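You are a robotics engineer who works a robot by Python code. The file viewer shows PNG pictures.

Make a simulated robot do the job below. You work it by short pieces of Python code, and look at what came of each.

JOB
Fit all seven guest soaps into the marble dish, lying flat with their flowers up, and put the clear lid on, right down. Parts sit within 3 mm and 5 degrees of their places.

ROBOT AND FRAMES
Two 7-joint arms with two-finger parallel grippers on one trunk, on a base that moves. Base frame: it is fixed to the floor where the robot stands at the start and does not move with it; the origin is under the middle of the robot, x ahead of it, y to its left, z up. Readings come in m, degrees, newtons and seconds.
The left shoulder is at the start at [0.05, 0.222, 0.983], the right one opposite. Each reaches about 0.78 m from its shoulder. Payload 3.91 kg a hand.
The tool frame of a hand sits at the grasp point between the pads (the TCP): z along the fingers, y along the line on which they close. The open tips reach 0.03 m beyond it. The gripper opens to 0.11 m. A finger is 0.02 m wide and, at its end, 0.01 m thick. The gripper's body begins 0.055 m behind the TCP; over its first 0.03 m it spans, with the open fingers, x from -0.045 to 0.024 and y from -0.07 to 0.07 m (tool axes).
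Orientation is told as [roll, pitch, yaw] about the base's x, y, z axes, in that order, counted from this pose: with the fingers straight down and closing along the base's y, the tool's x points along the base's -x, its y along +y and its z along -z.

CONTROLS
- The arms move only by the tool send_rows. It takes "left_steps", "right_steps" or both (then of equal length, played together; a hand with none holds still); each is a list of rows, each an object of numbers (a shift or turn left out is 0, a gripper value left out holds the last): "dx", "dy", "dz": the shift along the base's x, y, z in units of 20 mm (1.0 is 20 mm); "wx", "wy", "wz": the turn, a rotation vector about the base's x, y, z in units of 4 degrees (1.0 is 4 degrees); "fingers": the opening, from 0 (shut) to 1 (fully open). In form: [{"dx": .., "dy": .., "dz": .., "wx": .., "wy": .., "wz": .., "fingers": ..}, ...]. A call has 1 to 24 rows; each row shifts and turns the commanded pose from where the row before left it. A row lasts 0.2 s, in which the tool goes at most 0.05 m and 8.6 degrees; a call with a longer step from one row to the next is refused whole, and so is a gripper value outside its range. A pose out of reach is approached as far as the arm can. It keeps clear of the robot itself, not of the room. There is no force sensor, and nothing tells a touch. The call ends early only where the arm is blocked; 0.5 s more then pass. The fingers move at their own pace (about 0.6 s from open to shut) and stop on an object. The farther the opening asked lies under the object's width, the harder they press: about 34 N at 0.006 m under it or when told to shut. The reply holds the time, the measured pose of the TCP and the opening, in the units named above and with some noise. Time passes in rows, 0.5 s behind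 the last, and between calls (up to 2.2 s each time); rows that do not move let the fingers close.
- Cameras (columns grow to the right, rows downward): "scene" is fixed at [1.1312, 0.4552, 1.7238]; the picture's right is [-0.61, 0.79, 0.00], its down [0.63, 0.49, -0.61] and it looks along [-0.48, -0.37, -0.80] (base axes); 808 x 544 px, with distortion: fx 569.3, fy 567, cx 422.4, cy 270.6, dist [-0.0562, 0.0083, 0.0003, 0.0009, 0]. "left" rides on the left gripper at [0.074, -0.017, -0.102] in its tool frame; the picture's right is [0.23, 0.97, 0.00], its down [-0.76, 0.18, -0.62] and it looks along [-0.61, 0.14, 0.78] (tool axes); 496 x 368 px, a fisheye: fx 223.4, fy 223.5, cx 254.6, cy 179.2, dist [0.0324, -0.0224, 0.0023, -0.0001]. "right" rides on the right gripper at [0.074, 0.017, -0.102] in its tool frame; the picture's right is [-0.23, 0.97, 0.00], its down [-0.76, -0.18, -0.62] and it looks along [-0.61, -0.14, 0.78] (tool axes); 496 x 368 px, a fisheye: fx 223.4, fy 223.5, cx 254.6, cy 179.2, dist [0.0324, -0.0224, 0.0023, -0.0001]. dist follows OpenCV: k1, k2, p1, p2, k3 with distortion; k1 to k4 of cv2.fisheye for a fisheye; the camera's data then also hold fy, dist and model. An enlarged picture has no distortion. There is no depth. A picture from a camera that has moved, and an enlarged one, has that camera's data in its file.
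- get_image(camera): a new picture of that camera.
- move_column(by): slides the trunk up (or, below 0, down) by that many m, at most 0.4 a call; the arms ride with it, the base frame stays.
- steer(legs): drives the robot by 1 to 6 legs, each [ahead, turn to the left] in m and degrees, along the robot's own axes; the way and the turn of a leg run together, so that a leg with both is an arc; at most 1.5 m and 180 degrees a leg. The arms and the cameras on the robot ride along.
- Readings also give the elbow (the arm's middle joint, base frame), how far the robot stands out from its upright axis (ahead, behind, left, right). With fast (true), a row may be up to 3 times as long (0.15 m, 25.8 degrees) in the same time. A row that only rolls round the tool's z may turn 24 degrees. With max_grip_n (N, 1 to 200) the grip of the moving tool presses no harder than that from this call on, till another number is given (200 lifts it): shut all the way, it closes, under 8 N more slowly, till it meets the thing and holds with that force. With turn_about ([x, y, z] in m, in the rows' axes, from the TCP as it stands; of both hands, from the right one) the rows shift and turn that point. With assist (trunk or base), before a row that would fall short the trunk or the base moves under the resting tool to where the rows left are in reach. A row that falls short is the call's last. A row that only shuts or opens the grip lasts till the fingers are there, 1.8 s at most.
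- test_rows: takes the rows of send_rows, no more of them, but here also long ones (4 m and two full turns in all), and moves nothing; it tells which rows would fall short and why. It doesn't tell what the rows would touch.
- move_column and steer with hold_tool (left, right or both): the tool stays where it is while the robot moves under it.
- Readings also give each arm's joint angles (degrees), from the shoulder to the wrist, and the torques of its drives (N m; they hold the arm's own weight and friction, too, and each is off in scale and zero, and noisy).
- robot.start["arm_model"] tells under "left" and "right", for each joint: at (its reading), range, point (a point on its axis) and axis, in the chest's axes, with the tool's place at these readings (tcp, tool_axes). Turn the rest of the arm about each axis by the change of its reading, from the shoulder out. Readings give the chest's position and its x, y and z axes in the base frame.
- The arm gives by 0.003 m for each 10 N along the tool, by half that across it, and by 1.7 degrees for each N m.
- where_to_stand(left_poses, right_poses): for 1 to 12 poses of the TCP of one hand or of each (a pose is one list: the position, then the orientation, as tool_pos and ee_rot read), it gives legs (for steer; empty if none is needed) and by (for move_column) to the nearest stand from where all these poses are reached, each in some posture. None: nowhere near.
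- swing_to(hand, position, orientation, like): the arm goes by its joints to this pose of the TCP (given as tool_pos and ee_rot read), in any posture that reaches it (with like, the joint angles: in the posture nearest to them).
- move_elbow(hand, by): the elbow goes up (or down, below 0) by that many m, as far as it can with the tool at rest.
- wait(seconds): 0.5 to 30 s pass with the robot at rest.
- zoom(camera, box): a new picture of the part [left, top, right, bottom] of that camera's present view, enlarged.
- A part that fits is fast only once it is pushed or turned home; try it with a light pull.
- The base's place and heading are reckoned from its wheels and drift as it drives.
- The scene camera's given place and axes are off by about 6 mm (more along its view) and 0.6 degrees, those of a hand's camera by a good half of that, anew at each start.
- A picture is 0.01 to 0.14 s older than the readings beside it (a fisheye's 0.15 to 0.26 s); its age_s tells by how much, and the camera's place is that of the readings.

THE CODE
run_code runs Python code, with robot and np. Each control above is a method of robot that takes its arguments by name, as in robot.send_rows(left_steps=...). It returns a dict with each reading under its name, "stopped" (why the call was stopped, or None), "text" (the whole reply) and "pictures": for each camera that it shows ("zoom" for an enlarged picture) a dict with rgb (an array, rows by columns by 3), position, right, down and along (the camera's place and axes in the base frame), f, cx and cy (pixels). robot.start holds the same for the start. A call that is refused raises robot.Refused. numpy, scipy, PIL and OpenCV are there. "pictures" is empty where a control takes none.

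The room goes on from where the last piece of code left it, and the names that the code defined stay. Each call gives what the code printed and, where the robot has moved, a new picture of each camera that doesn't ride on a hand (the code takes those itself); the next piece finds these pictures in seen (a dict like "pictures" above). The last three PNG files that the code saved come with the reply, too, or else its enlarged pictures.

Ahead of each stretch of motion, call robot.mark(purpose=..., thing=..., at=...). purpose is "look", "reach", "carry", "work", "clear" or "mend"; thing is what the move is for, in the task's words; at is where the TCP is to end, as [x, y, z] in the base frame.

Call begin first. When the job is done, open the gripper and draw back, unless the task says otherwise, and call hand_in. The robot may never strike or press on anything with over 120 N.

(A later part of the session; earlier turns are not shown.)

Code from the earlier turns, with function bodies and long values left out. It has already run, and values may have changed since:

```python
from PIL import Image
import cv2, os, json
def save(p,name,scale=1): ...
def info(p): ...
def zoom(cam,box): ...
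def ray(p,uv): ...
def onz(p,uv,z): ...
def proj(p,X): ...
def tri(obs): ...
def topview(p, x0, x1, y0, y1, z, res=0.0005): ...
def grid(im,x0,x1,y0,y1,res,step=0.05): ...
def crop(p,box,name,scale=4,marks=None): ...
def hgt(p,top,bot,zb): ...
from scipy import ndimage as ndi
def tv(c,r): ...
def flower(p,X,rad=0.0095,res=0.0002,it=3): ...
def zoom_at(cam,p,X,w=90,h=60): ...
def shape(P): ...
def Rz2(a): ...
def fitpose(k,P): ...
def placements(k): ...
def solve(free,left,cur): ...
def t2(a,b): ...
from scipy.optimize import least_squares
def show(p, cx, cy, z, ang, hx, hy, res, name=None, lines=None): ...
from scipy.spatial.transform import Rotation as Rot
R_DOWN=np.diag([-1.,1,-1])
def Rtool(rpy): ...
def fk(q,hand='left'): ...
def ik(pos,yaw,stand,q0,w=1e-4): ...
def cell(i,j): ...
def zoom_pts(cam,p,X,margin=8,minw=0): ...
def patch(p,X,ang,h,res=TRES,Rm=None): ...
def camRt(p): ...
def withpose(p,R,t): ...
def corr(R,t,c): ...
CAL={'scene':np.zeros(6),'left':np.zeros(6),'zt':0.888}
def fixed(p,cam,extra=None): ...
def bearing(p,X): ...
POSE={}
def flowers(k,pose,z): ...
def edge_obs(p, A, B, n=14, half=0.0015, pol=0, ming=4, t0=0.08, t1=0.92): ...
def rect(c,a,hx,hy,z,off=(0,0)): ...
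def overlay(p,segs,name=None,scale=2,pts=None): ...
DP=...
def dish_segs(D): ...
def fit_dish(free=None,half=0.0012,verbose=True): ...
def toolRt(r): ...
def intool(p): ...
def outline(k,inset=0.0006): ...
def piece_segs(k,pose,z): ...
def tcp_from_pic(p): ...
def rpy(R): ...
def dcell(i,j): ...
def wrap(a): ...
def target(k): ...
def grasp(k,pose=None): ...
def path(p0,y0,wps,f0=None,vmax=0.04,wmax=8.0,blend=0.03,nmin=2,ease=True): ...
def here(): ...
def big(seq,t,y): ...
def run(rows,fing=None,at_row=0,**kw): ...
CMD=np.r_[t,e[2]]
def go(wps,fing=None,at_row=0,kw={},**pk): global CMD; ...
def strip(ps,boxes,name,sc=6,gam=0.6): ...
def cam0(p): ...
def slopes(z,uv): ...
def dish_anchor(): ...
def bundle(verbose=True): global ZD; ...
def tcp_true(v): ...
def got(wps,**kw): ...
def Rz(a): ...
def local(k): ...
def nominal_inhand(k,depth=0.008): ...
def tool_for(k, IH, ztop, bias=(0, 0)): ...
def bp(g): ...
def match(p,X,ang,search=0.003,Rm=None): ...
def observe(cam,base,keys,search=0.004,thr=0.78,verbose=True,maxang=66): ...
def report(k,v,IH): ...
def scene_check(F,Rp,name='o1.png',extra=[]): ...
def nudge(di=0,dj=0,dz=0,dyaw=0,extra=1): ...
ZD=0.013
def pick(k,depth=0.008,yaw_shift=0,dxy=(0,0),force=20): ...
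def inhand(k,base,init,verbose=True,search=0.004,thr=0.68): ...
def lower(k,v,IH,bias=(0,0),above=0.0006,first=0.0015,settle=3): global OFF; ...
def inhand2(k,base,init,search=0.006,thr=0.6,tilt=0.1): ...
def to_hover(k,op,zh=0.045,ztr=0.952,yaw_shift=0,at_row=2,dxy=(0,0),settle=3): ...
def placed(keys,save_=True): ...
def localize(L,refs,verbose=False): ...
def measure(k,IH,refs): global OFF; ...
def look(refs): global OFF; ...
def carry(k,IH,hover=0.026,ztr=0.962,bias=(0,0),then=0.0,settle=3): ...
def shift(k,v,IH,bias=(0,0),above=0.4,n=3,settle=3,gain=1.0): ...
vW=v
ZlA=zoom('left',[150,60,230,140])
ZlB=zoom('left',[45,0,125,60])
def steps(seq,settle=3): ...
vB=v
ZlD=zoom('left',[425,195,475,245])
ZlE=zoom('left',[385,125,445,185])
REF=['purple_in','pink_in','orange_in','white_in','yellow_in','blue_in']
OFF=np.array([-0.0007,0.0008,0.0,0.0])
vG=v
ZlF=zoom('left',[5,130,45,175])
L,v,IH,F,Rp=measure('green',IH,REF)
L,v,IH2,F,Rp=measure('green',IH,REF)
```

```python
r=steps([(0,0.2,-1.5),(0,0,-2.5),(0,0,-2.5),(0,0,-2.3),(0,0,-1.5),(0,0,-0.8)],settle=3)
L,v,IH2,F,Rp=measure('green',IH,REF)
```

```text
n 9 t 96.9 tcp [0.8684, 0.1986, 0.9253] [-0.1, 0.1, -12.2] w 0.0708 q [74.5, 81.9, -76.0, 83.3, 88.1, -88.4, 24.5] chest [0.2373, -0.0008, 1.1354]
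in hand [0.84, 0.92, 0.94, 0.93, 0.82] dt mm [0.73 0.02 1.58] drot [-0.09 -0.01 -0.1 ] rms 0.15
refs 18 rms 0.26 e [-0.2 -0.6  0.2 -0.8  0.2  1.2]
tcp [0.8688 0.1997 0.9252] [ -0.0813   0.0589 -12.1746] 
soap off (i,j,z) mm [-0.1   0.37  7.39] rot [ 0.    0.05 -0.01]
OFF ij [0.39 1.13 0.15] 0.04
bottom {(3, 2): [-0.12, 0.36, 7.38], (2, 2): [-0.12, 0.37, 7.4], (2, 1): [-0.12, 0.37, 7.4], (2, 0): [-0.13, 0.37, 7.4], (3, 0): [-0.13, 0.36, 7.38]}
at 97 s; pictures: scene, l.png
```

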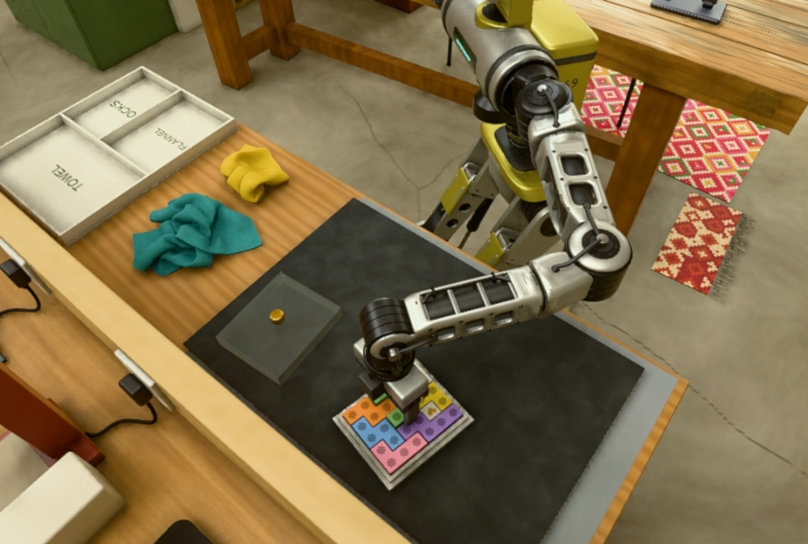

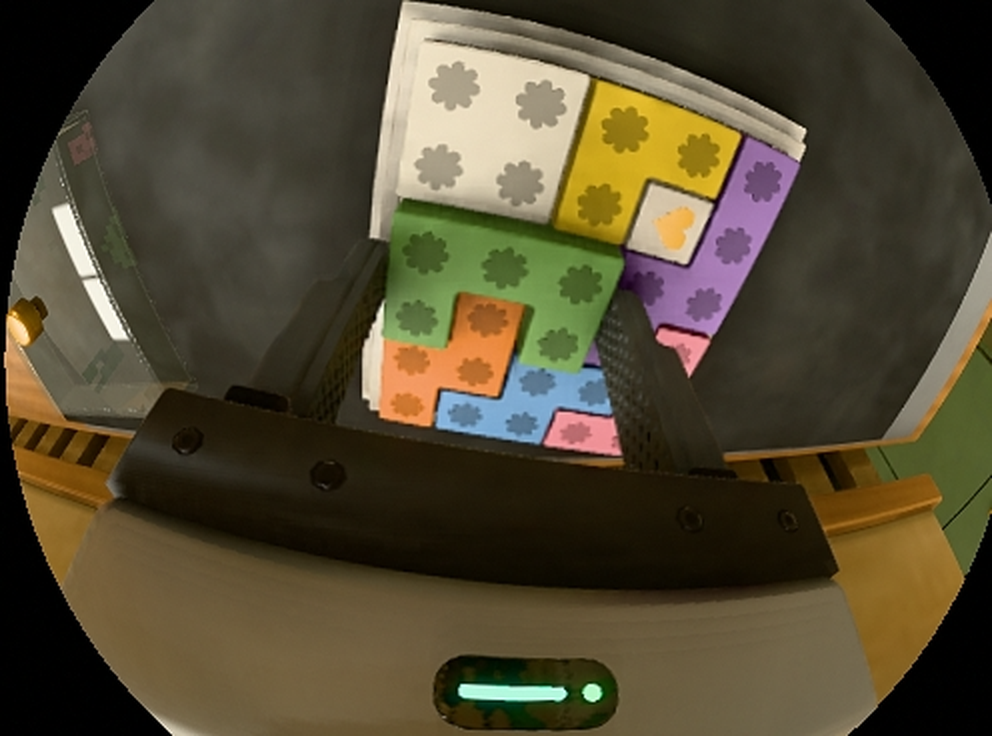

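```python
c0=CMD-OFF
robot.mark(purpose='clear',thing='green guest soap',at=[float(c0[0]),float(c0[1]),0.95])
r=run([{},{},{}],fing=0.078)
L,t,e=here(); v=localize(L,REF); t_,R_=tcp_true(v); tg=target('green')
guess=(R_.T@Rz(tg[2]),R_.T@(np.r_[tg[:2],CAL['zt']+ZD]-t_))
IH3=inhand2('green',L,guess,search=0.003); F,Rp,t_,R_=report('green',v,IH3)
print(((F-flowers('green',tg,CAL['zt']+ZD))@Rz(DP['a'])*1000).round(2))
Zk=zoom('scene',[255,298,300,335])
Image.fromarray(np.hstack([ZlD['rgb'],ZlF['rgb'],Zk['rgb'][25:521,156:652]])).save('k.png')
```

```text
n 3 t 97.9 tcp [0.8684, 0.1986, 0.9253] [-0.1, 0.1, -12.2] w 0.0776 q [74.5, 81.9, -76.0, 83.3, 88.1, -88.4, 24.4] chest [0.2372, -0.0008, 1.1354]
refs 19 rms 0.25 e [-0.1 -0.5  0.2 -0.7  0.1  1.2]
in hand [0.88, 0.94, 0.94, 0.93, 0.85] dt mm [0.71 0.01 8.87] drot [-0.11  0.02 -0.09] rms 0.14
in hand [0.89, 0.94, 0.94, 0.93, 0.85] dt mm [0.71 0.01 8.87] drot [-0.12  0.03 -0.09] rms 0.14
in hand [0.89, 0.94, 0.94, 0.93, 0.85] dt mm [0.71 0.01 8.87] drot [-0.12  0.03 -0.09] rms 0.14
in hand [0.89, 0.94, 0.94, 0.93, 0.85] dt mm [0.71 0.01 8.87] drot [-0.12  0.03 -0.09] rms 0.14
tcp [0.8688 0.1997 0.9252] [ -0.0874   0.0619 -12.1716] 
soap off (i,j,z) mm [-0.07  0.35  0.12] rot [ 0.03  0.09 -0.02]
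[[-0.06  0.35  0.1 ]
 [-0.06  0.35  0.14]
 [-0.07  0.35  0.13]
 [-0.08  0.35  0.12]
 [-0.08  0.35  0.08]]
at 98 s; pictures: scene, f.png, k.png
```

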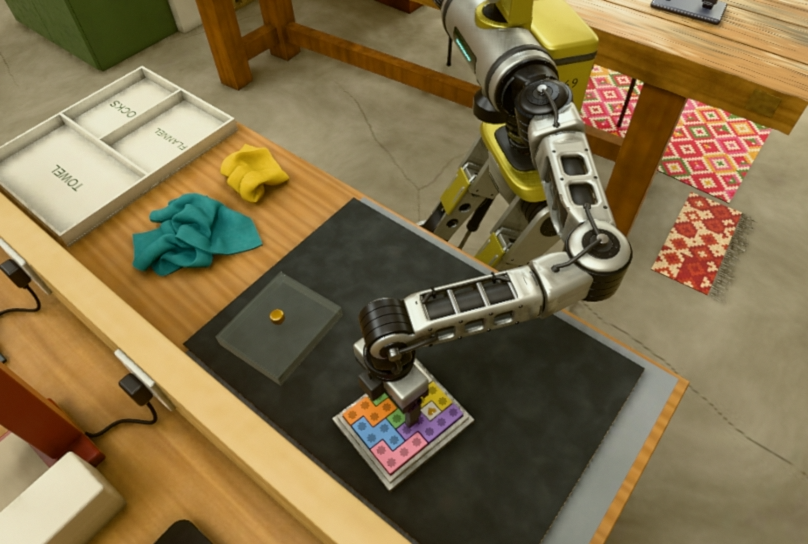

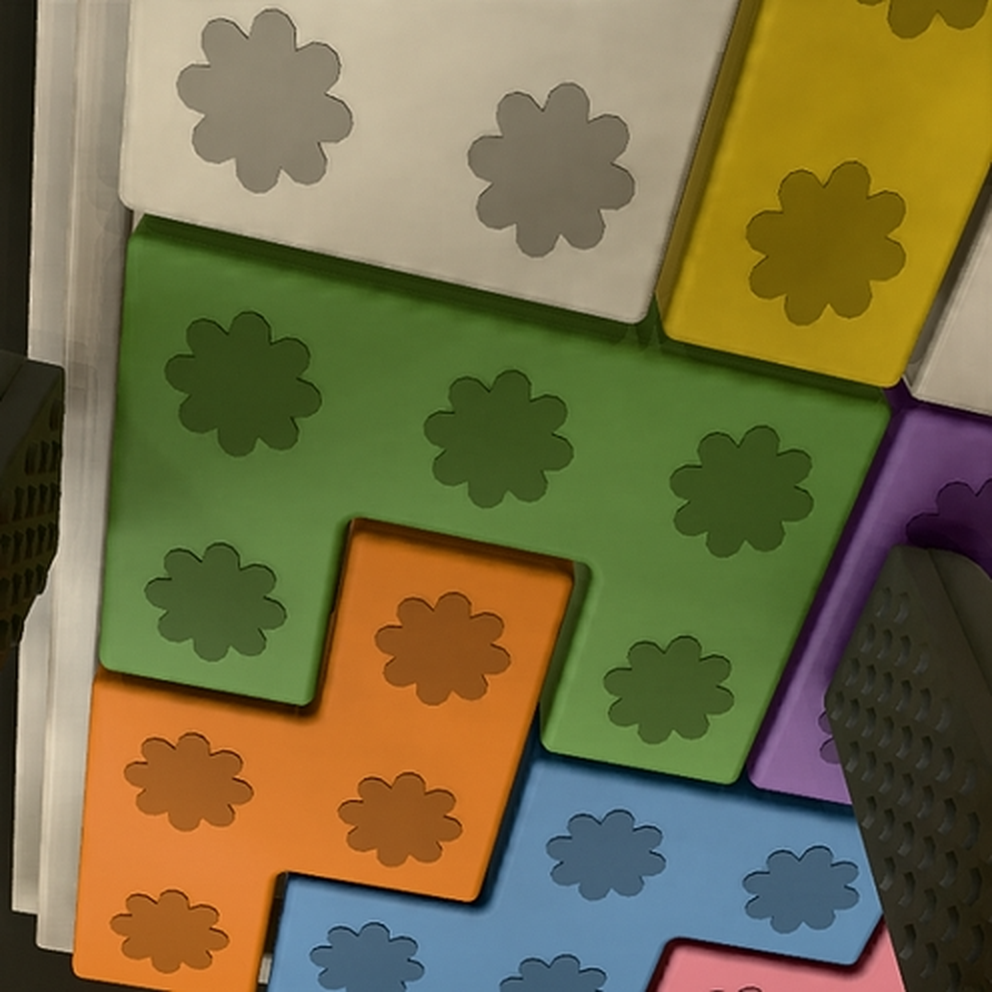

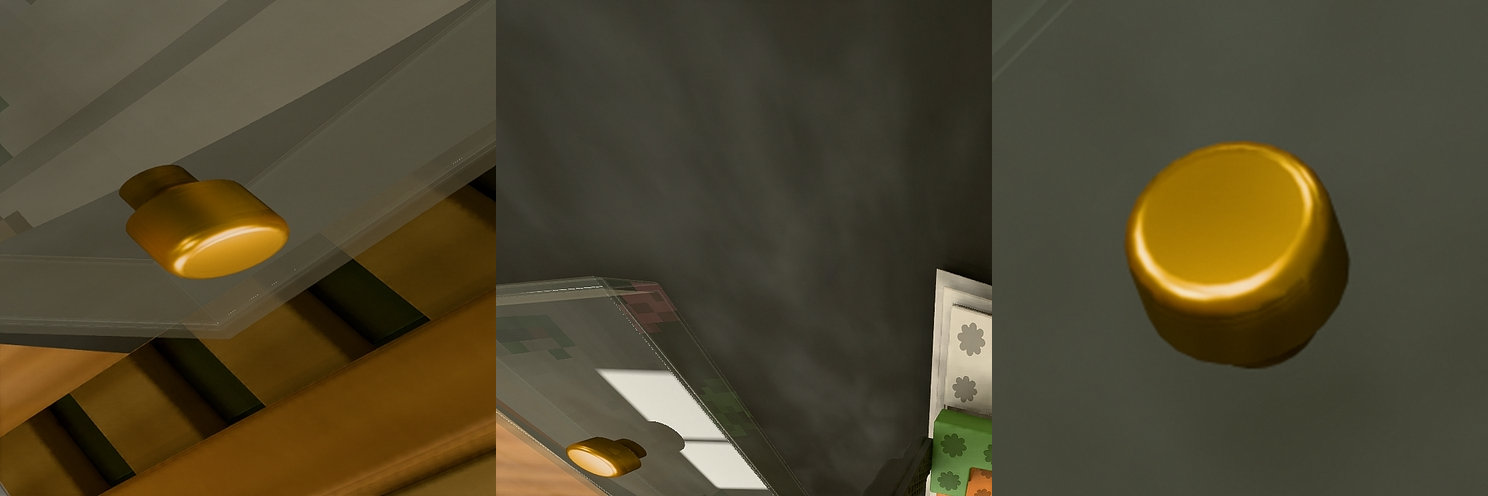

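```python
POSE['green_in']=tg.copy()
zt=CAL['zt']
KV=[fixed(Zk,'scene'),fixed(ZlD,'left',vB['e']),fixed(ZlB,'left',vW['e']),fixed(ZlF,'left',vG['e'])]
def goldmask(p):
    a=ndi.gaussian_filter(p['rgb'].astype(float),(0.7,0.7,0)); m=(a[...,2]<0.42*a[...,0])&(a[...,1]>0.55*a[...,0])&(a[...,0]>25)
    return m
def knob_pts(K,n=48):
    th=np.linspace(0,2*np.pi,n,endpoint=False); c=np.c_[np.cos(th),np.sin(th)]
    def ring(r,z): return np.c_[c*r+K[:2],np.full(n,z)]
    b=0.0015
    head=np.vstack([ring(K[2]-b+b*np.cos(a),K[3]-b+b*np.sin(a)) for a in np.radians([0,30,60,90])]+[ring(K[2]-b+b*np.cos(a),K[4]+b-b*np.sin(a)) for a in np.radians([0,45,90])])
    neck=np.vstack([ring(K[5],K[4]),ring(K[5],K[6])]); return head,neck
def sil(p,K):
    return [cv2.convexHull(proj(p,X).astype(np.float32)) for X in knob_pts(K)]
CT=[]
K0=np.array([0.8735,-0.054,0.011,zt+0.03,zt+0.016,0.007,zt+0.006])
print(tri([(KV[0],(156+228,25+213)),(KV[1],(230,252)),(KV[2],(222,282)),(KV[3],(93,462))]))
for p,seed in zip(KV,[(384,238),(215,215),(222,282),(105,455)]):
    m=ndi.binary_fill_holes(ndi.binary_closing(goldmask(p),iterations=2)); lab,_=ndi.label(m); m=lab==lab[seed[1],seed[0]]
    c=max(cv2.findContours(m.astype(np.uint8),cv2.RETR_EXTERNAL,cv2.CHAIN_APPROX_NONE)[0],key=len)[:,0].astype(float); CT.append(c[::max(1,len(c)//80)]); print(m.sum())
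def fk_(K):
    r=[]
    for p,c in zip(KV,CT):
        h=sil(p,K); r+=[max(cv2.pointPolygonTest(x,(float(u),float(v)),True) for x in h) for u,v in c]
    return np.array(r)-0.5
s=least_squares(fk_,K0,loss='soft_l1',f_scale=1.5,diff_step=None,x_scale=0.001,jac=lambda K:np.array([(fk_(K+np.eye(7)[i]*5e-5)-fk_(K-np.eye(7)[i]*5e-5))/1e-4 for i in range(7)]).T); KN=s.x
print(KN,KN[[3,4,6]]-zt,np.median(np.abs(s.fun)))
t_=[]
for p in KV:
    a=p['rgb'].copy()
    for h in sil(p,KN): cv2.polylines(a,[np.round(h*16).astype(np.int32)],True,(255,0,0),1,cv2.LINE_AA,4)
    t_.append(a if a.shape[1]==496 else a[25:521,156:652])
Image.fromarray(np.hstack(t_)).save('k.png')
```

```text
(array([ 0.8731, -0.0544,  0.9082]), [np.float64(0.0006106981485890047), np.float64(0.00045425205791578663), np.float64(0.0005917420835043414), np.float64(0.0005872415362839741)])
39370
13489
20046
2368
[ 0.8736 -0.054   0.0119  0.9079  0.8944  0.0069  0.8866] [0.0267 0.0133 0.0054] 0.6413879020151823
at 98 s; pictures: k.png
```

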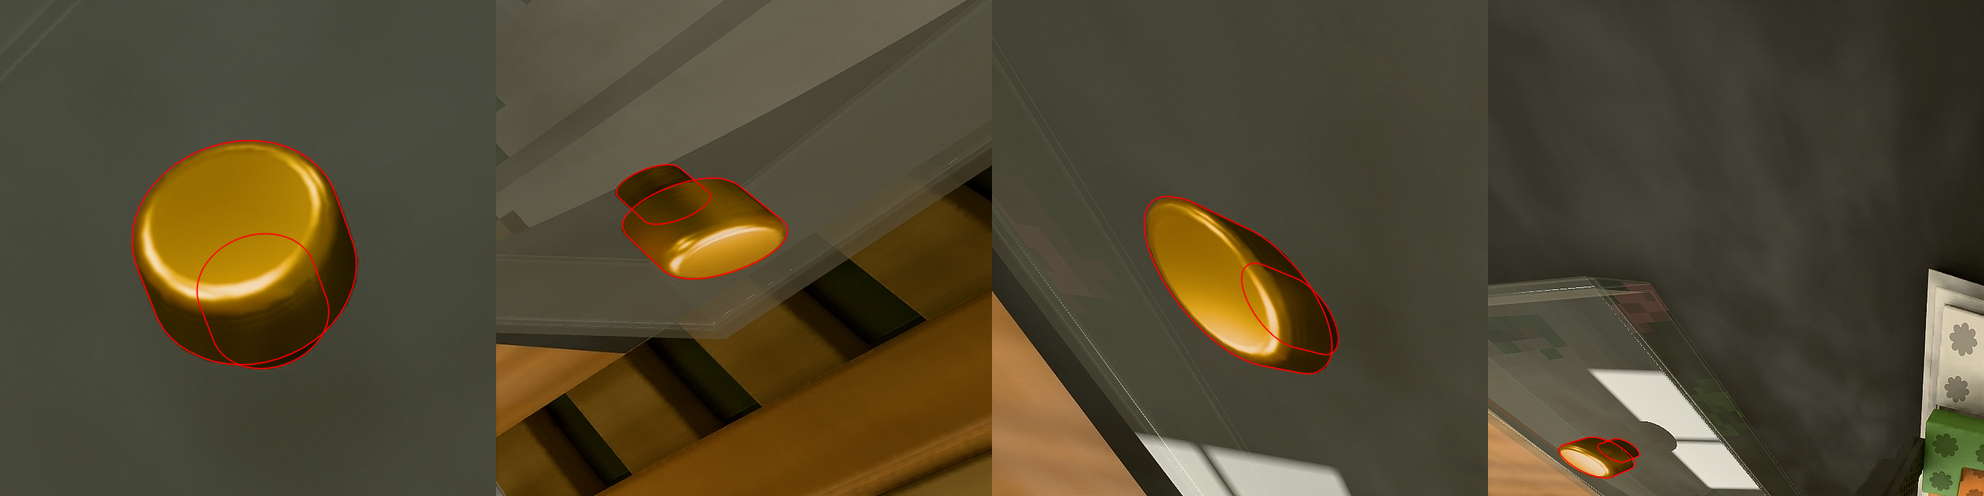

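```python
LP=dict(x=0.8736,y=-0.054,a=4.8,hx=0.0825,hy=0.0705,zt=zt+0.0054,zb=zt-0.0217)
def lid_segs(D):
    c=np.array([D['x'],D['y']]); return {'top':rect(c,D['a'],D['hx'],D['hy'],D['zt']),'bot':rect(c,D['a'],D['hx'],D['hy'],D['zb'])}
Zl=[zoom('scene',b) for b in ([210,265,350,390],[240,265,330,325],[205,315,295,375],[260,330,350,390],[280,280,370,340])]
LV=[(fixed(z,'scene'),[('top',0),('top',3),('bot',1),('bot',2)]) for z in Zl]
LV+=[(fixed(ZlA,'left',vW['e']),[('bot',2),('top',1)]),(fixed(ZlE,'left',vB['e']),[('bot',3),('bot',2)]),(fixed(ZlF,'left',vG['e']),[('bot',2),('top',3)])]
def fit_box(D,segf,V,keys,halfs=(0.002,0.001,0.0007),ming=1.5,n=30):
    for half in halfs:
        S=segf(D);O=[]
        for m,(p,E) in enumerate(V):
            for g,e in E:
                for X in edge_obs(p,*S[g][e],n=n,half=half,ming=ming,t0=0.03,t1=0.97): O.append((m,g,e,p['position'],(X-p['position'])/np.linalg.norm(X-p['position'])))
        def f(x):
            DD=dict(D);DD.update(zip(keys,x));S=segf(DD);r=[]
            for m,g,e,o,d in O:
                A,B=S[g][e]; nn=np.cross(B-A,d); nn/=np.linalg.norm(nn); r.append((A-o)@nn*1000)
            return np.array(r)
        s=least_squares(f,[D[k] for k in keys],loss='soft_l1',f_scale=0.15,x_scale='jac'); D.update(zip(keys,s.x))
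    print({k:round(float(v),5) for k,v in D.items()})
    for m in range(len(V)):
        d={}
        for o,r in zip(O,s.fun):
            if o[0]==m: d.setdefault((o[1],o[2]),[]).append(r)
        print(m,{'%s%d'%k:(round(float(np.median(v)),2),len(v)) for k,v in d.items()})
fit_box(LP,lid_segs,LV,['x','y','a','hx','hy'])
def enh(p,g=2.5):
    q=dict(p); a=p['rgb'].astype(float); m=np.median(a); q['rgb']=np.clip((a-m)*g+120,0,255).astype(np.uint8); return q
segs=sum(lid_segs(LP).values(),[])
overlay(enh(LV[0][0]),segs,'o1.png',2)
c=np.array([LP['x'],LP['y']])
_=overlay(enh(LV[5][0]),segs+rect(c,LP['a'],LP['hx']-0.003,LP['hy']-0.003,LP['zb']),'o2.png',3)
```

```text
{'x': 0.87349, 'y': -0.05417, 'a': 4.52318, 'hx': 0.08307, 'hy': 0.07103, 'zt': 0.88657, 'zb': 0.85947}
0 {'top0': (0.08, 30), 'top3': (0.05, 30), 'bot1': (-0.02, 30), 'bot2': (-0.0, 30)}
1 {'top0': (-0.07, 19), 'top3': (-0.02, 25)}
2 {'top0': (-0.06, 9), 'bot1': (0.0, 23), 'bot2': (0.06, 2)}
3 {'bot1': (0.03, 9), 'bot2': (0.05, 23)}
4 {'top3': (-0.03, 22), 'bot2': (0.03, 11)}
5 {'bot2': (0.17, 7), 'top1': (0.04, 7)}
6 {'bot3': (-0.07, 15), 'bot2': (-0.02, 10)}
7 {'bot2': (-0.14, 27), 'top3': (0.14, 10)}
at 98 s; pictures: o1.png, o2.png
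```

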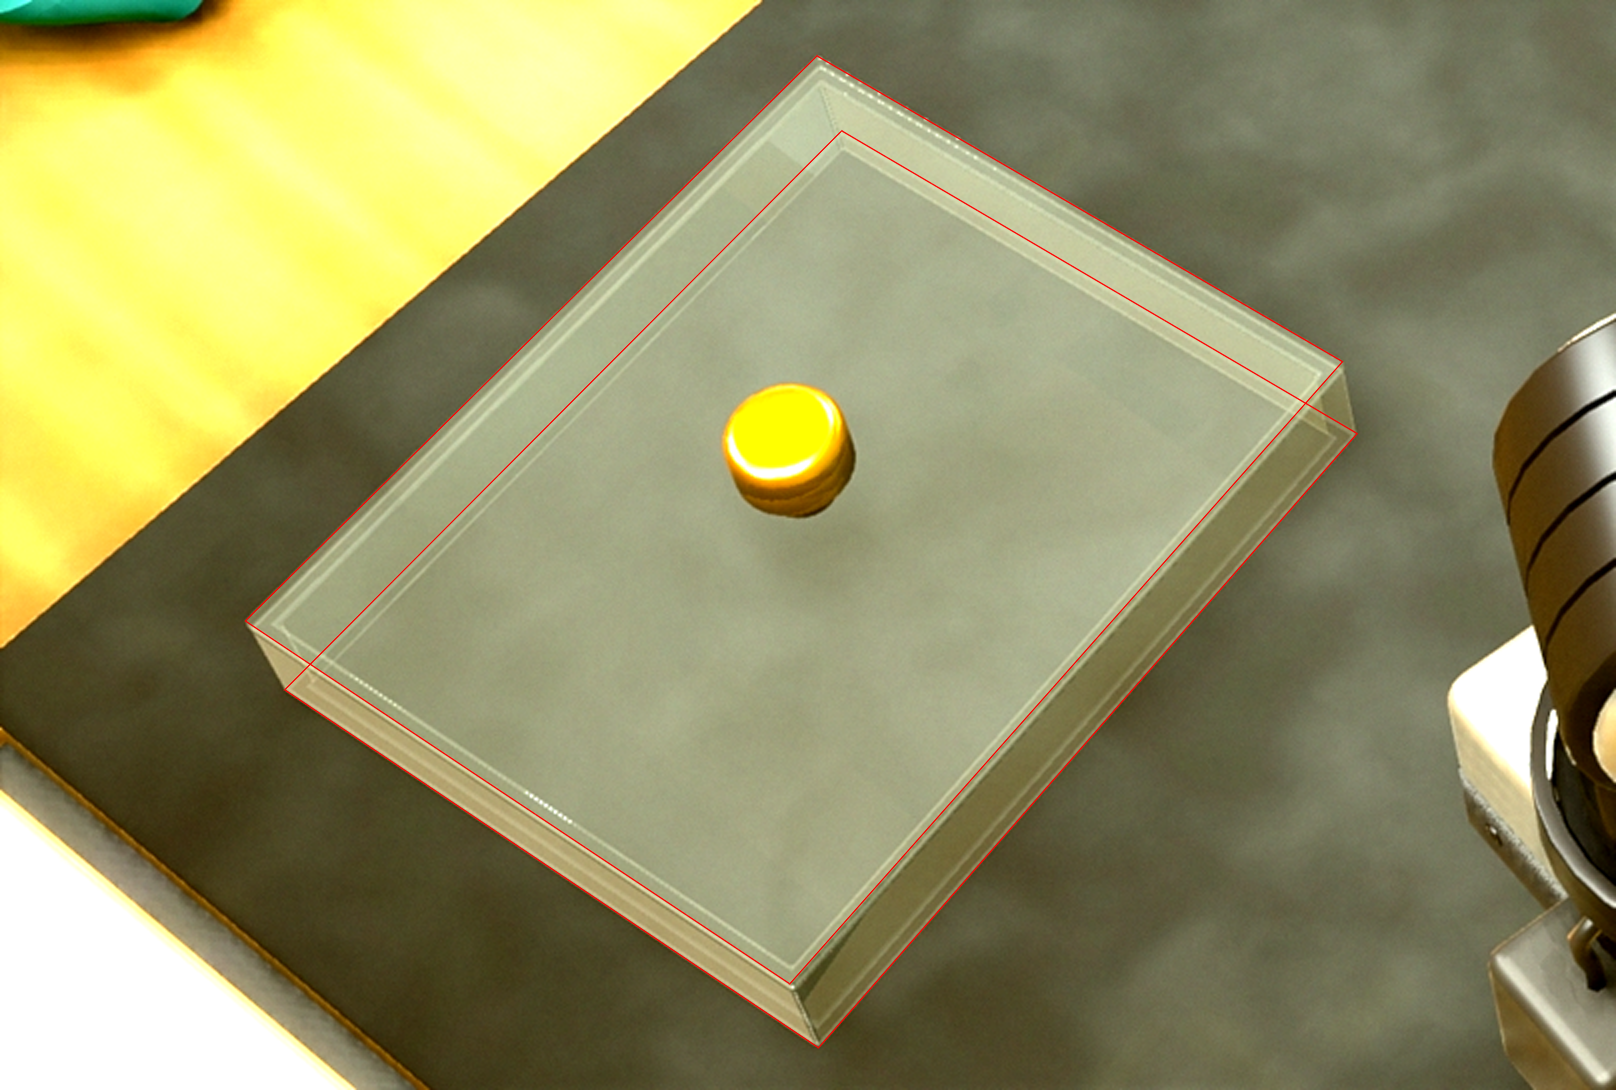

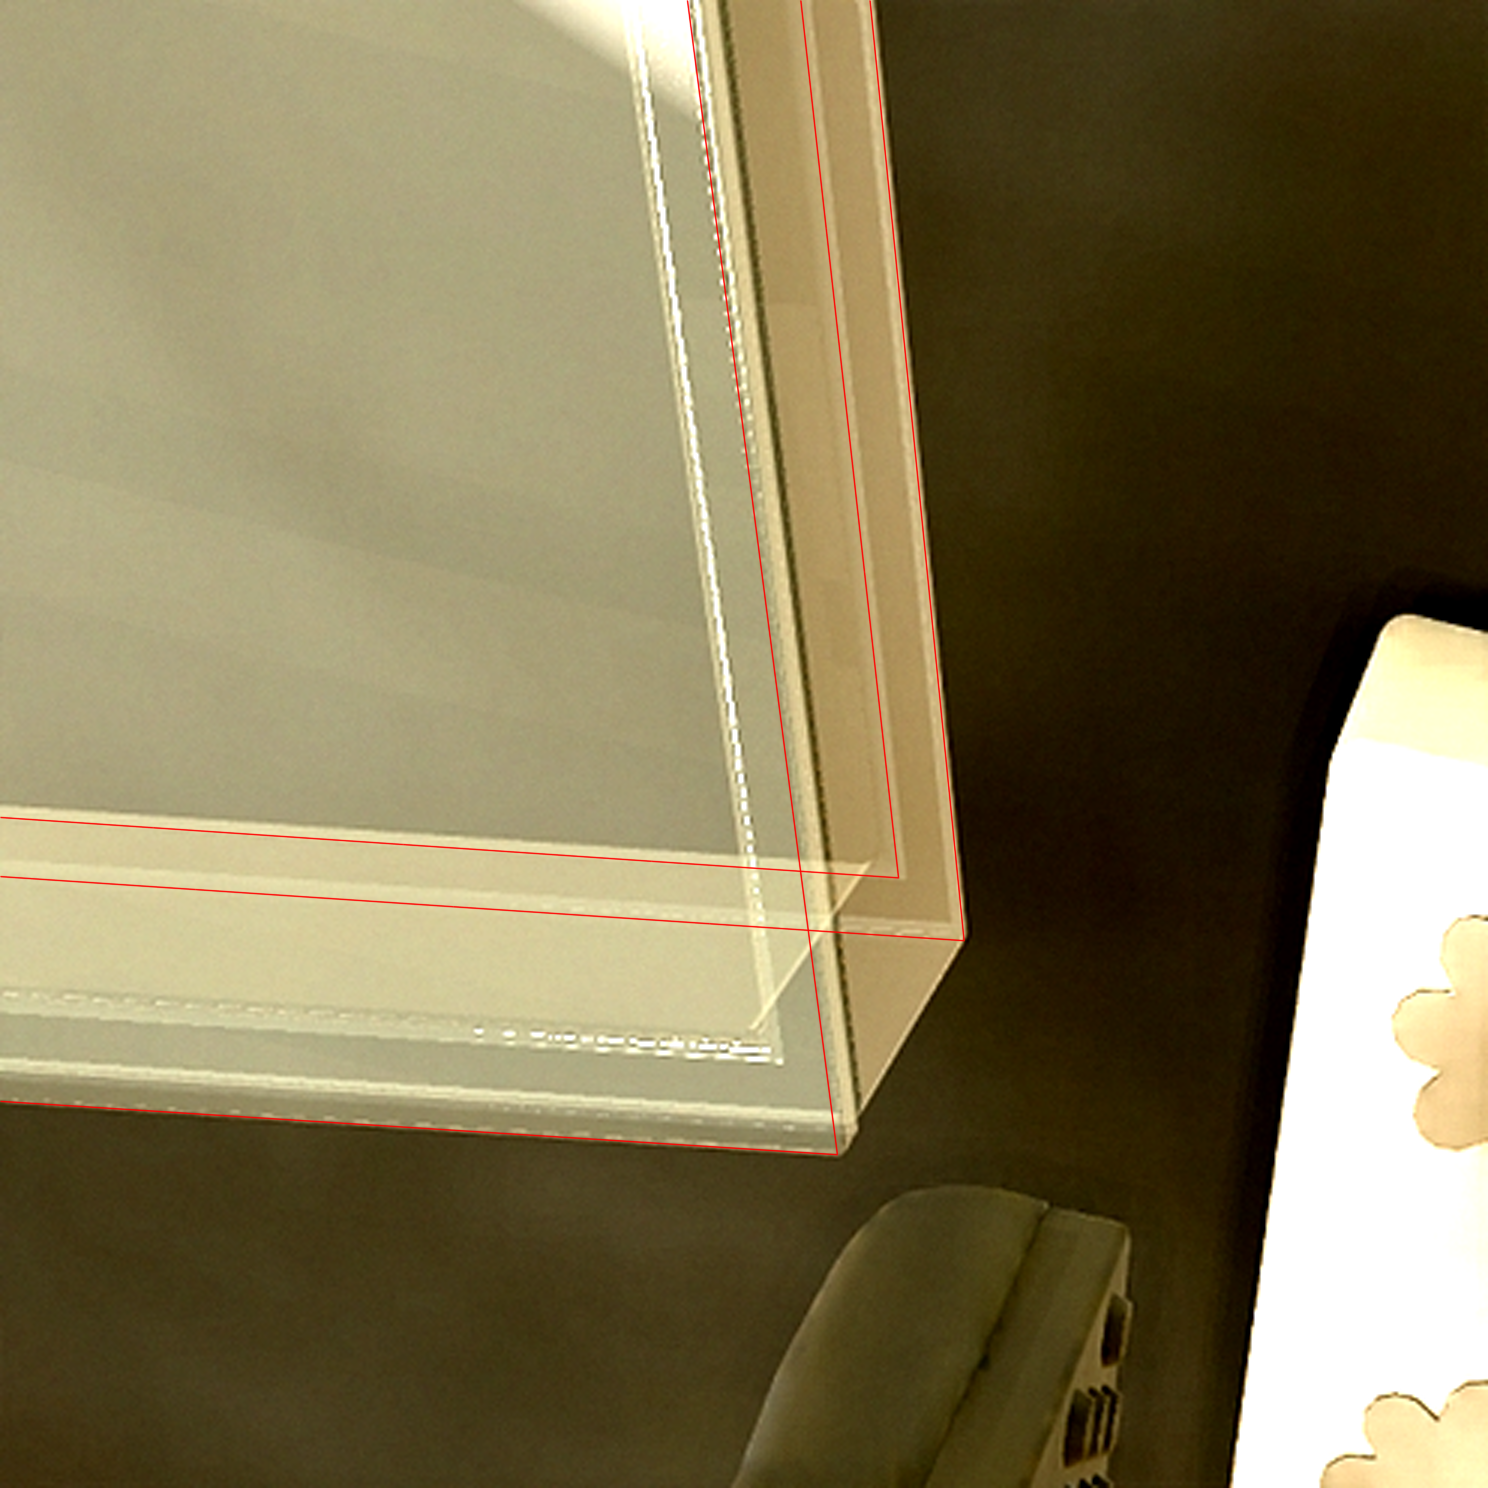

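```python
kx,ky=0.8735,-0.0541; zk=LP['zt']+0.0035+0.03
OFF=np.array([-0.0004,0.0007,0.0002,0.0]); c0=CMD-OFF
robot.mark(purpose='reach',thing='clear lid',at=[kx,ky,float(zk)])
up=[dict(dz=0.006/0.02),dict(dz=0.012/0.02)]; CMD[2]+=0.018
tw=[([c0[0],c0[1],0.965],c0[3]),([kx,ky,0.965],LP['a']),([kx,ky,0.948],LP['a'])]
rows=path(CMD[:3],CMD[3],[(np.array(p,float)+OFF[:3],y+OFF[3],None) for p,y in tw],blend=0.018,vmax=0.035)
CMD[:]=np.r_[tw[-1][0],tw[-1][1]]+OFF
r=run(up+rows+[{}]*3,0.038,3)
zs=placed(['purple','pink','orange','white','yellow','blue','green'])
REF=['purple_in','pink_in','orange_in','white_in','yellow_in','blue_in','green_in']
L,t,e=here(); save(L,'l.png',2); print(t,e,CMD)
```

```text
n 15 t 101.0 tcp [0.8719, -0.0549, 0.9476] [0.1, 0.1, 4.5] w 0.0385 q [85.2, 44.3, -80.1, 67.6, 84.4, -95.0, 62.8] chest [0.2376, -0.0002, 1.1309]
purple yaw 0.06 {(3, 3): [-0.36, 0.4], (2, 3): [-0.37, 0.37], (2, 4): [-0.37, 0.38], (1, 4): [-0.37, 0.35], (0, 4): [-0.38, 0.33]}
pink yaw -0.07 {(3, 4): [0.57, 0.22], (4, 4): [0.56, 0.19], (5, 4): [0.56, 0.16], (5, 3): [0.52, 0.17]}
orange yaw -0.19 {(5, 0): [0.21, -0.19], (4, 0): [0.21, -0.12], (4, 1): [0.3, -0.12], (3, 1): [0.3, -0.04]}
white yaw 0.15 {(1, 1): [-0.73, -0.71], (1, 0): [-0.67, -0.71], (0, 0): [-0.67, -0.77], (0, 1): [-0.72, -0.78]}
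yellow yaw 0.04 {(0, 3): [-0.23, -0.23], (0, 2): [-0.22, -0.21], (1, 2): [-0.22, -0.19]}
blue yaw -0.10 {(4, 3): [0.2, 0.14], (4, 2): [0.16, 0.16], (5, 2): [0.15, 0.11], (5, 1): [0.1, 0.12]}
green yaw -0.01 {(3, 2): [-0.02, 0.38], (2, 2): [-0.01, 0.39], (2, 1): [-0.01, 0.39], (2, 0): [-0.03, 0.39], (3, 0): [-0.02, 0.39]}
[ 0.871  -0.0557  0.9479] [0.0971 0.1952 4.5763] [ 0.8731 -0.0534  0.9482  4.5232]
at 101 s; pictures: scene, s.png, l.png
```

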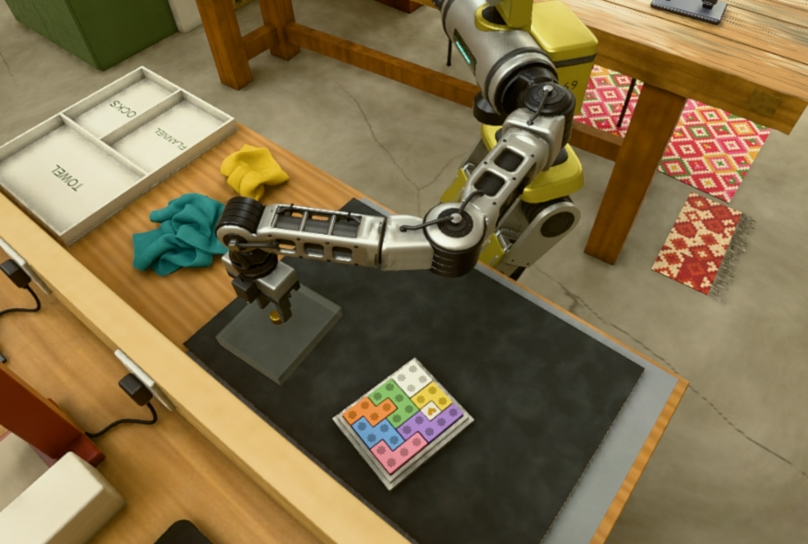

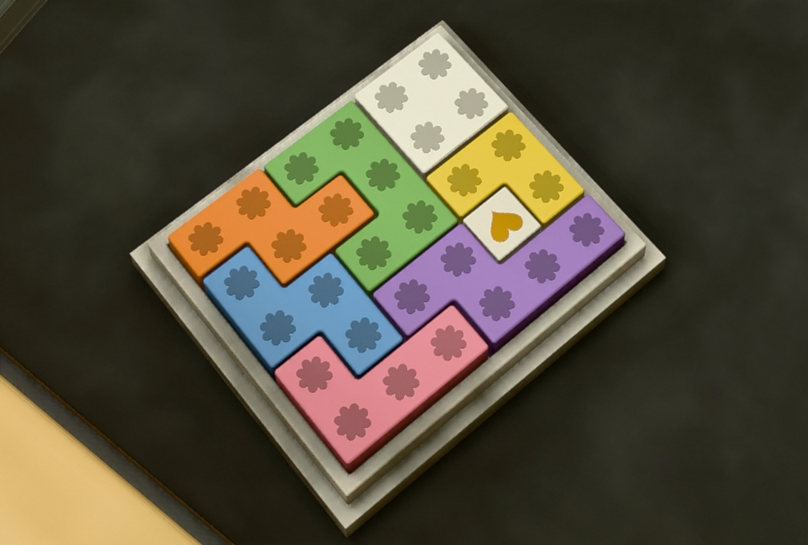

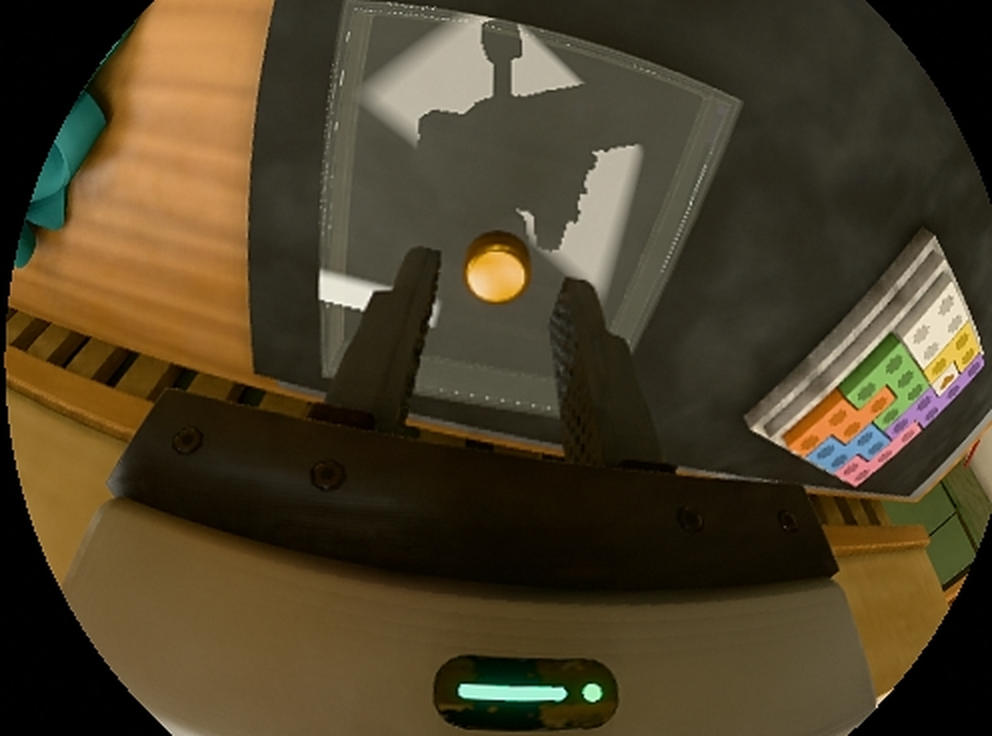

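```python
LH=LP['zt']-LP['zb']
def lid_local():
    return {'top':rect(np.zeros(2),0,LP['hx'],LP['hy'],0.0),'bot':rect(np.zeros(2),0,LP['hx'],LP['hy'],-LH)}
KL=np.array([0,0,KN[2],KN[3]-LP['zt'],KN[4]-LP['zt'],KN[5],0.0])
def lid_world(R,t): return {g:[(R@A+t,R@B+t) for A,B in E] for g,E in lid_local().items()}
def fit_lid(R0,t0,V,halfs=(0.003,0.001,0.0007),tilt=0.01,sz=0.002,ming=2,verbose=True,n=36,knob=None):
    x=np.r_[t0,0,0,0]
    def pose(x): return Rot.from_rotvec(x[3:]).as_matrix()@R0,x[:3]
    for half in halfs:
        S=lid_world(*pose(x));O=[]
        for m,(p,E) in enumerate(V):
            for it in E:
                g,e=it[:2]; t0_,t1_=(it[2],it[3]) if len(it)>2 else (0.03,0.97)
                for X in edge_obs(p,*S[g][e],n=n,half=half,ming=ming,t0=t0_,t1=t1_): O.append((m,g,e,p['position'],(X-p['position'])/np.linalg.norm(X-p['position'])))
        def f(x):
            S=lid_world(*pose(x));r=[]
            for m,g,e,o,d in O:
                A,B=S[g][e]; nn=np.cross(B-A,d); nn/=np.linalg.norm(nn); r.append((A-o)@nn/0.00015)
            return np.r_[r,x[3:5]/tilt,(x[2]-t0[2])/sz]
        s=least_squares(f,x,loss='cauchy',f_scale=1.5,x_scale='jac'); x=s.x
    if verbose:
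        for m in range(len(V)):
            d={}
            for o,r in zip(O,s.fun):
                if o[0]==m: d.setdefault((o[1],o[2]),[]).append(r*0.15)
            print(m,{'%s%d'%k:(round(float(np.median(v)),2),round(float(np.median(np.abs(v))),2),len(v)) for k,v in d.items()})
    return pose(x)
def knob_overlay(a,p,R,t,scale):
    for X in knob_pts(KL):
        h=cv2.convexHull(((proj(p,X@R.T+t)+0.5)*scale-0.5).astype(np.float32)); cv2.polylines(a,[np.round(h*16).astype(np.int32)],True,(0,0,255),1,cv2.LINE_AA,4)
    return a
v=localize(L,REF); t_,R_=tcp_true(v); print(t_,rpy(R_))
Rl=R_.T@Rz(LP['a']); tl=R_.T@(np.array([LP['x'],LP['y'],LP['zt']])-t_); print(tl)
HB=[[150,0,380,230],[150,0,260,110],[270,10,380,120],[150,110,260,220],[260,110,370,220]]
HV=[intool(zoom('left',b)) for b in HB]
Rl,tl=fit_lid(Rl,tl,[(p,[('top',0),('top',1),('top',2),('top',3)]) for p in HV[1:]],halfs=(0.0015,0.0008,0.0006),tilt=0.002)
print(tl,np.degrees(Rot.from_matrix(Rl@R_DOWN).as_rotvec()))
a=overlay(HV[0],sum(lid_world(Rl,tl).values(),[]),None,3); Image.fromarray(knob_overlay(a,HV[0],Rl,tl,3)).save('o1.png')
```

```text
refs 27 rms 0.19 e [ 0.9  1.   1.3 -0.5 -0.2  0.7]
[ 0.8723 -0.0543  0.9475] [0.1212 0.172  4.5363]
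[-0.0014 -0.      0.0609]
0 {'top0': (0.01, 0.02, 18), 'top3': (-0.01, 0.03, 16)}
1 {'top2': (-0.01, 0.01, 13), 'top3': (0.0, 0.01, 20)}
2 {'top0': (0.02, 0.05, 18), 'top1': (-0.0, 0.01, 16)}
3 {'top1': (-0.07, 0.08, 8), 'top2': (0.03, 0.03, 16)}
[-0.0014 -0.0002  0.0608] [ 0.1201 -0.075   0.0203]
at 101 s; pictures: o1.png
```

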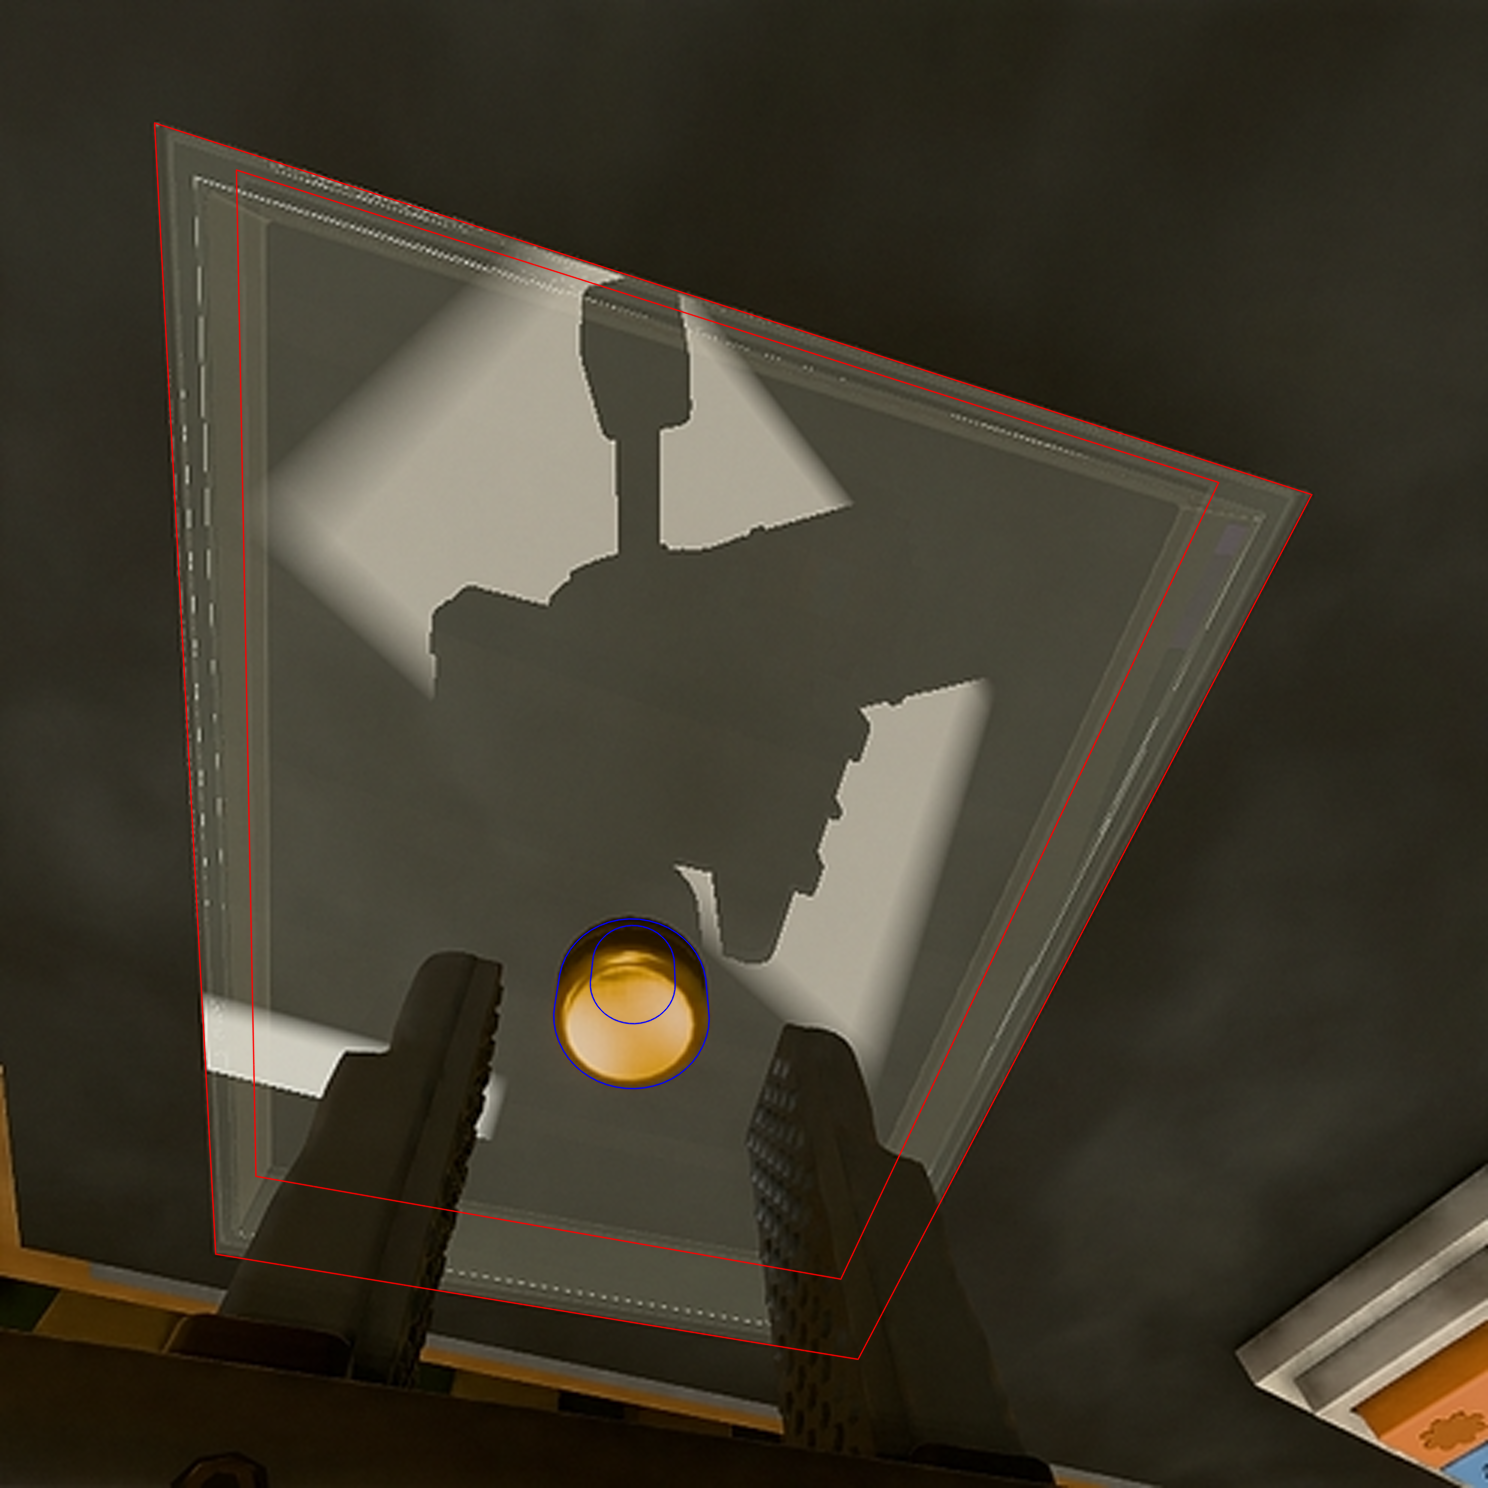

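```python
OFF=CMD-np.r_[t_,rpy(R_)[2]]
d=R_@(tl-np.array([0,0,0.0335])); print(d)
rows=[dict(dx=d[0]/0.02,dy=d[1]/0.02,dz=0.3*d[2]/0.02),dict(dz=0.4*d[2]/0.02),dict(dz=0.22*d[2]/0.02),dict(dz=0.08*d[2]/0.02),{}]
CMD[:3]+=d
r=run([{a:float(b) for a,b in x.items()} for x in rows])
r=run([{}],fing=0.0,max_grip_n=35)
def lid_inhand(Rl,tl,tilt=0.003,halfs=(0.002,0.0008,0.0006),name='o1.png',edges=None):
    pb=intool(here()[0]); S=lid_world(Rl,tl); C=np.array([s[0] for s in S['top']])
    V=[]
    for i in range(4):
        pts=np.array([C[i],(C[i]+C[i-1])/2,(C[i]+C[(i+1)%4])/2]); uv=proj(pb,pts)
        l,t=np.maximum(uv.min(0)-6,0); r_,b=uv.max(0)+6
        V.append((intool(zoom('left',[int(l),int(t),int(r_),int(max(b,t+20))])),edges or [('top',0),('top',1),('top',2),('top',3)]))
    Rl,tl=fit_lid(Rl,tl,V,halfs=halfs,tilt=tilt)
    print('lid in hand',(tl*1000).round(2),np.degrees(Rot.from_matrix(Rl@R_DOWN).as_rotvec()).round(2))
    if name:
        a=overlay(pb,sum(lid_world(Rl,tl).values(),[]),None,3); Image.fromarray(knob_overlay(a,pb,Rl,tl,3)).save(name)
    return Rl,tl
Rl,tl=lid_inhand(Rl,np.array([0,0,0.0335]))
```

```text
[ 0.0013 -0.     -0.0273]
n 5 t 102.2 tcp [0.8729, -0.0554, 0.9217] [0.1, 0.2, 4.5] w 0.0385 q [82.3, 43.9, -80.3, 66.8, 83.3, -92.0, 62.2] chest [0.2376, -0.0002, 1.1309]
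n 1 t 102.8 tcp [0.8729, -0.0557, 0.9217] [0.1, 0.2, 4.5] w 0.0228 q [82.3, 43.9, -80.3, 66.8, 83.3, -92.0, 62.2] chest [0.2376, -0.0002, 1.1309]
0 {'top0': (0.02, 0.03, 19), 'top3': (-0.04, 0.08, 16)}
1 {'top0': (0.07, 0.08, 19), 'top1': (-0.03, 0.03, 14)}
2 {'top1': (-0.01, 0.02, 15), 'top2': (0.05, 0.05, 17)}
3 {'top2': (-0.01, 0.01, 19), 'top3': (-0.01, 0.05, 22)}
lid in hand [ 0.48 -0.1  33.73] [ 0.01 -0.07 -0.01]
at 103 s; pictures: scene, o1.png
```

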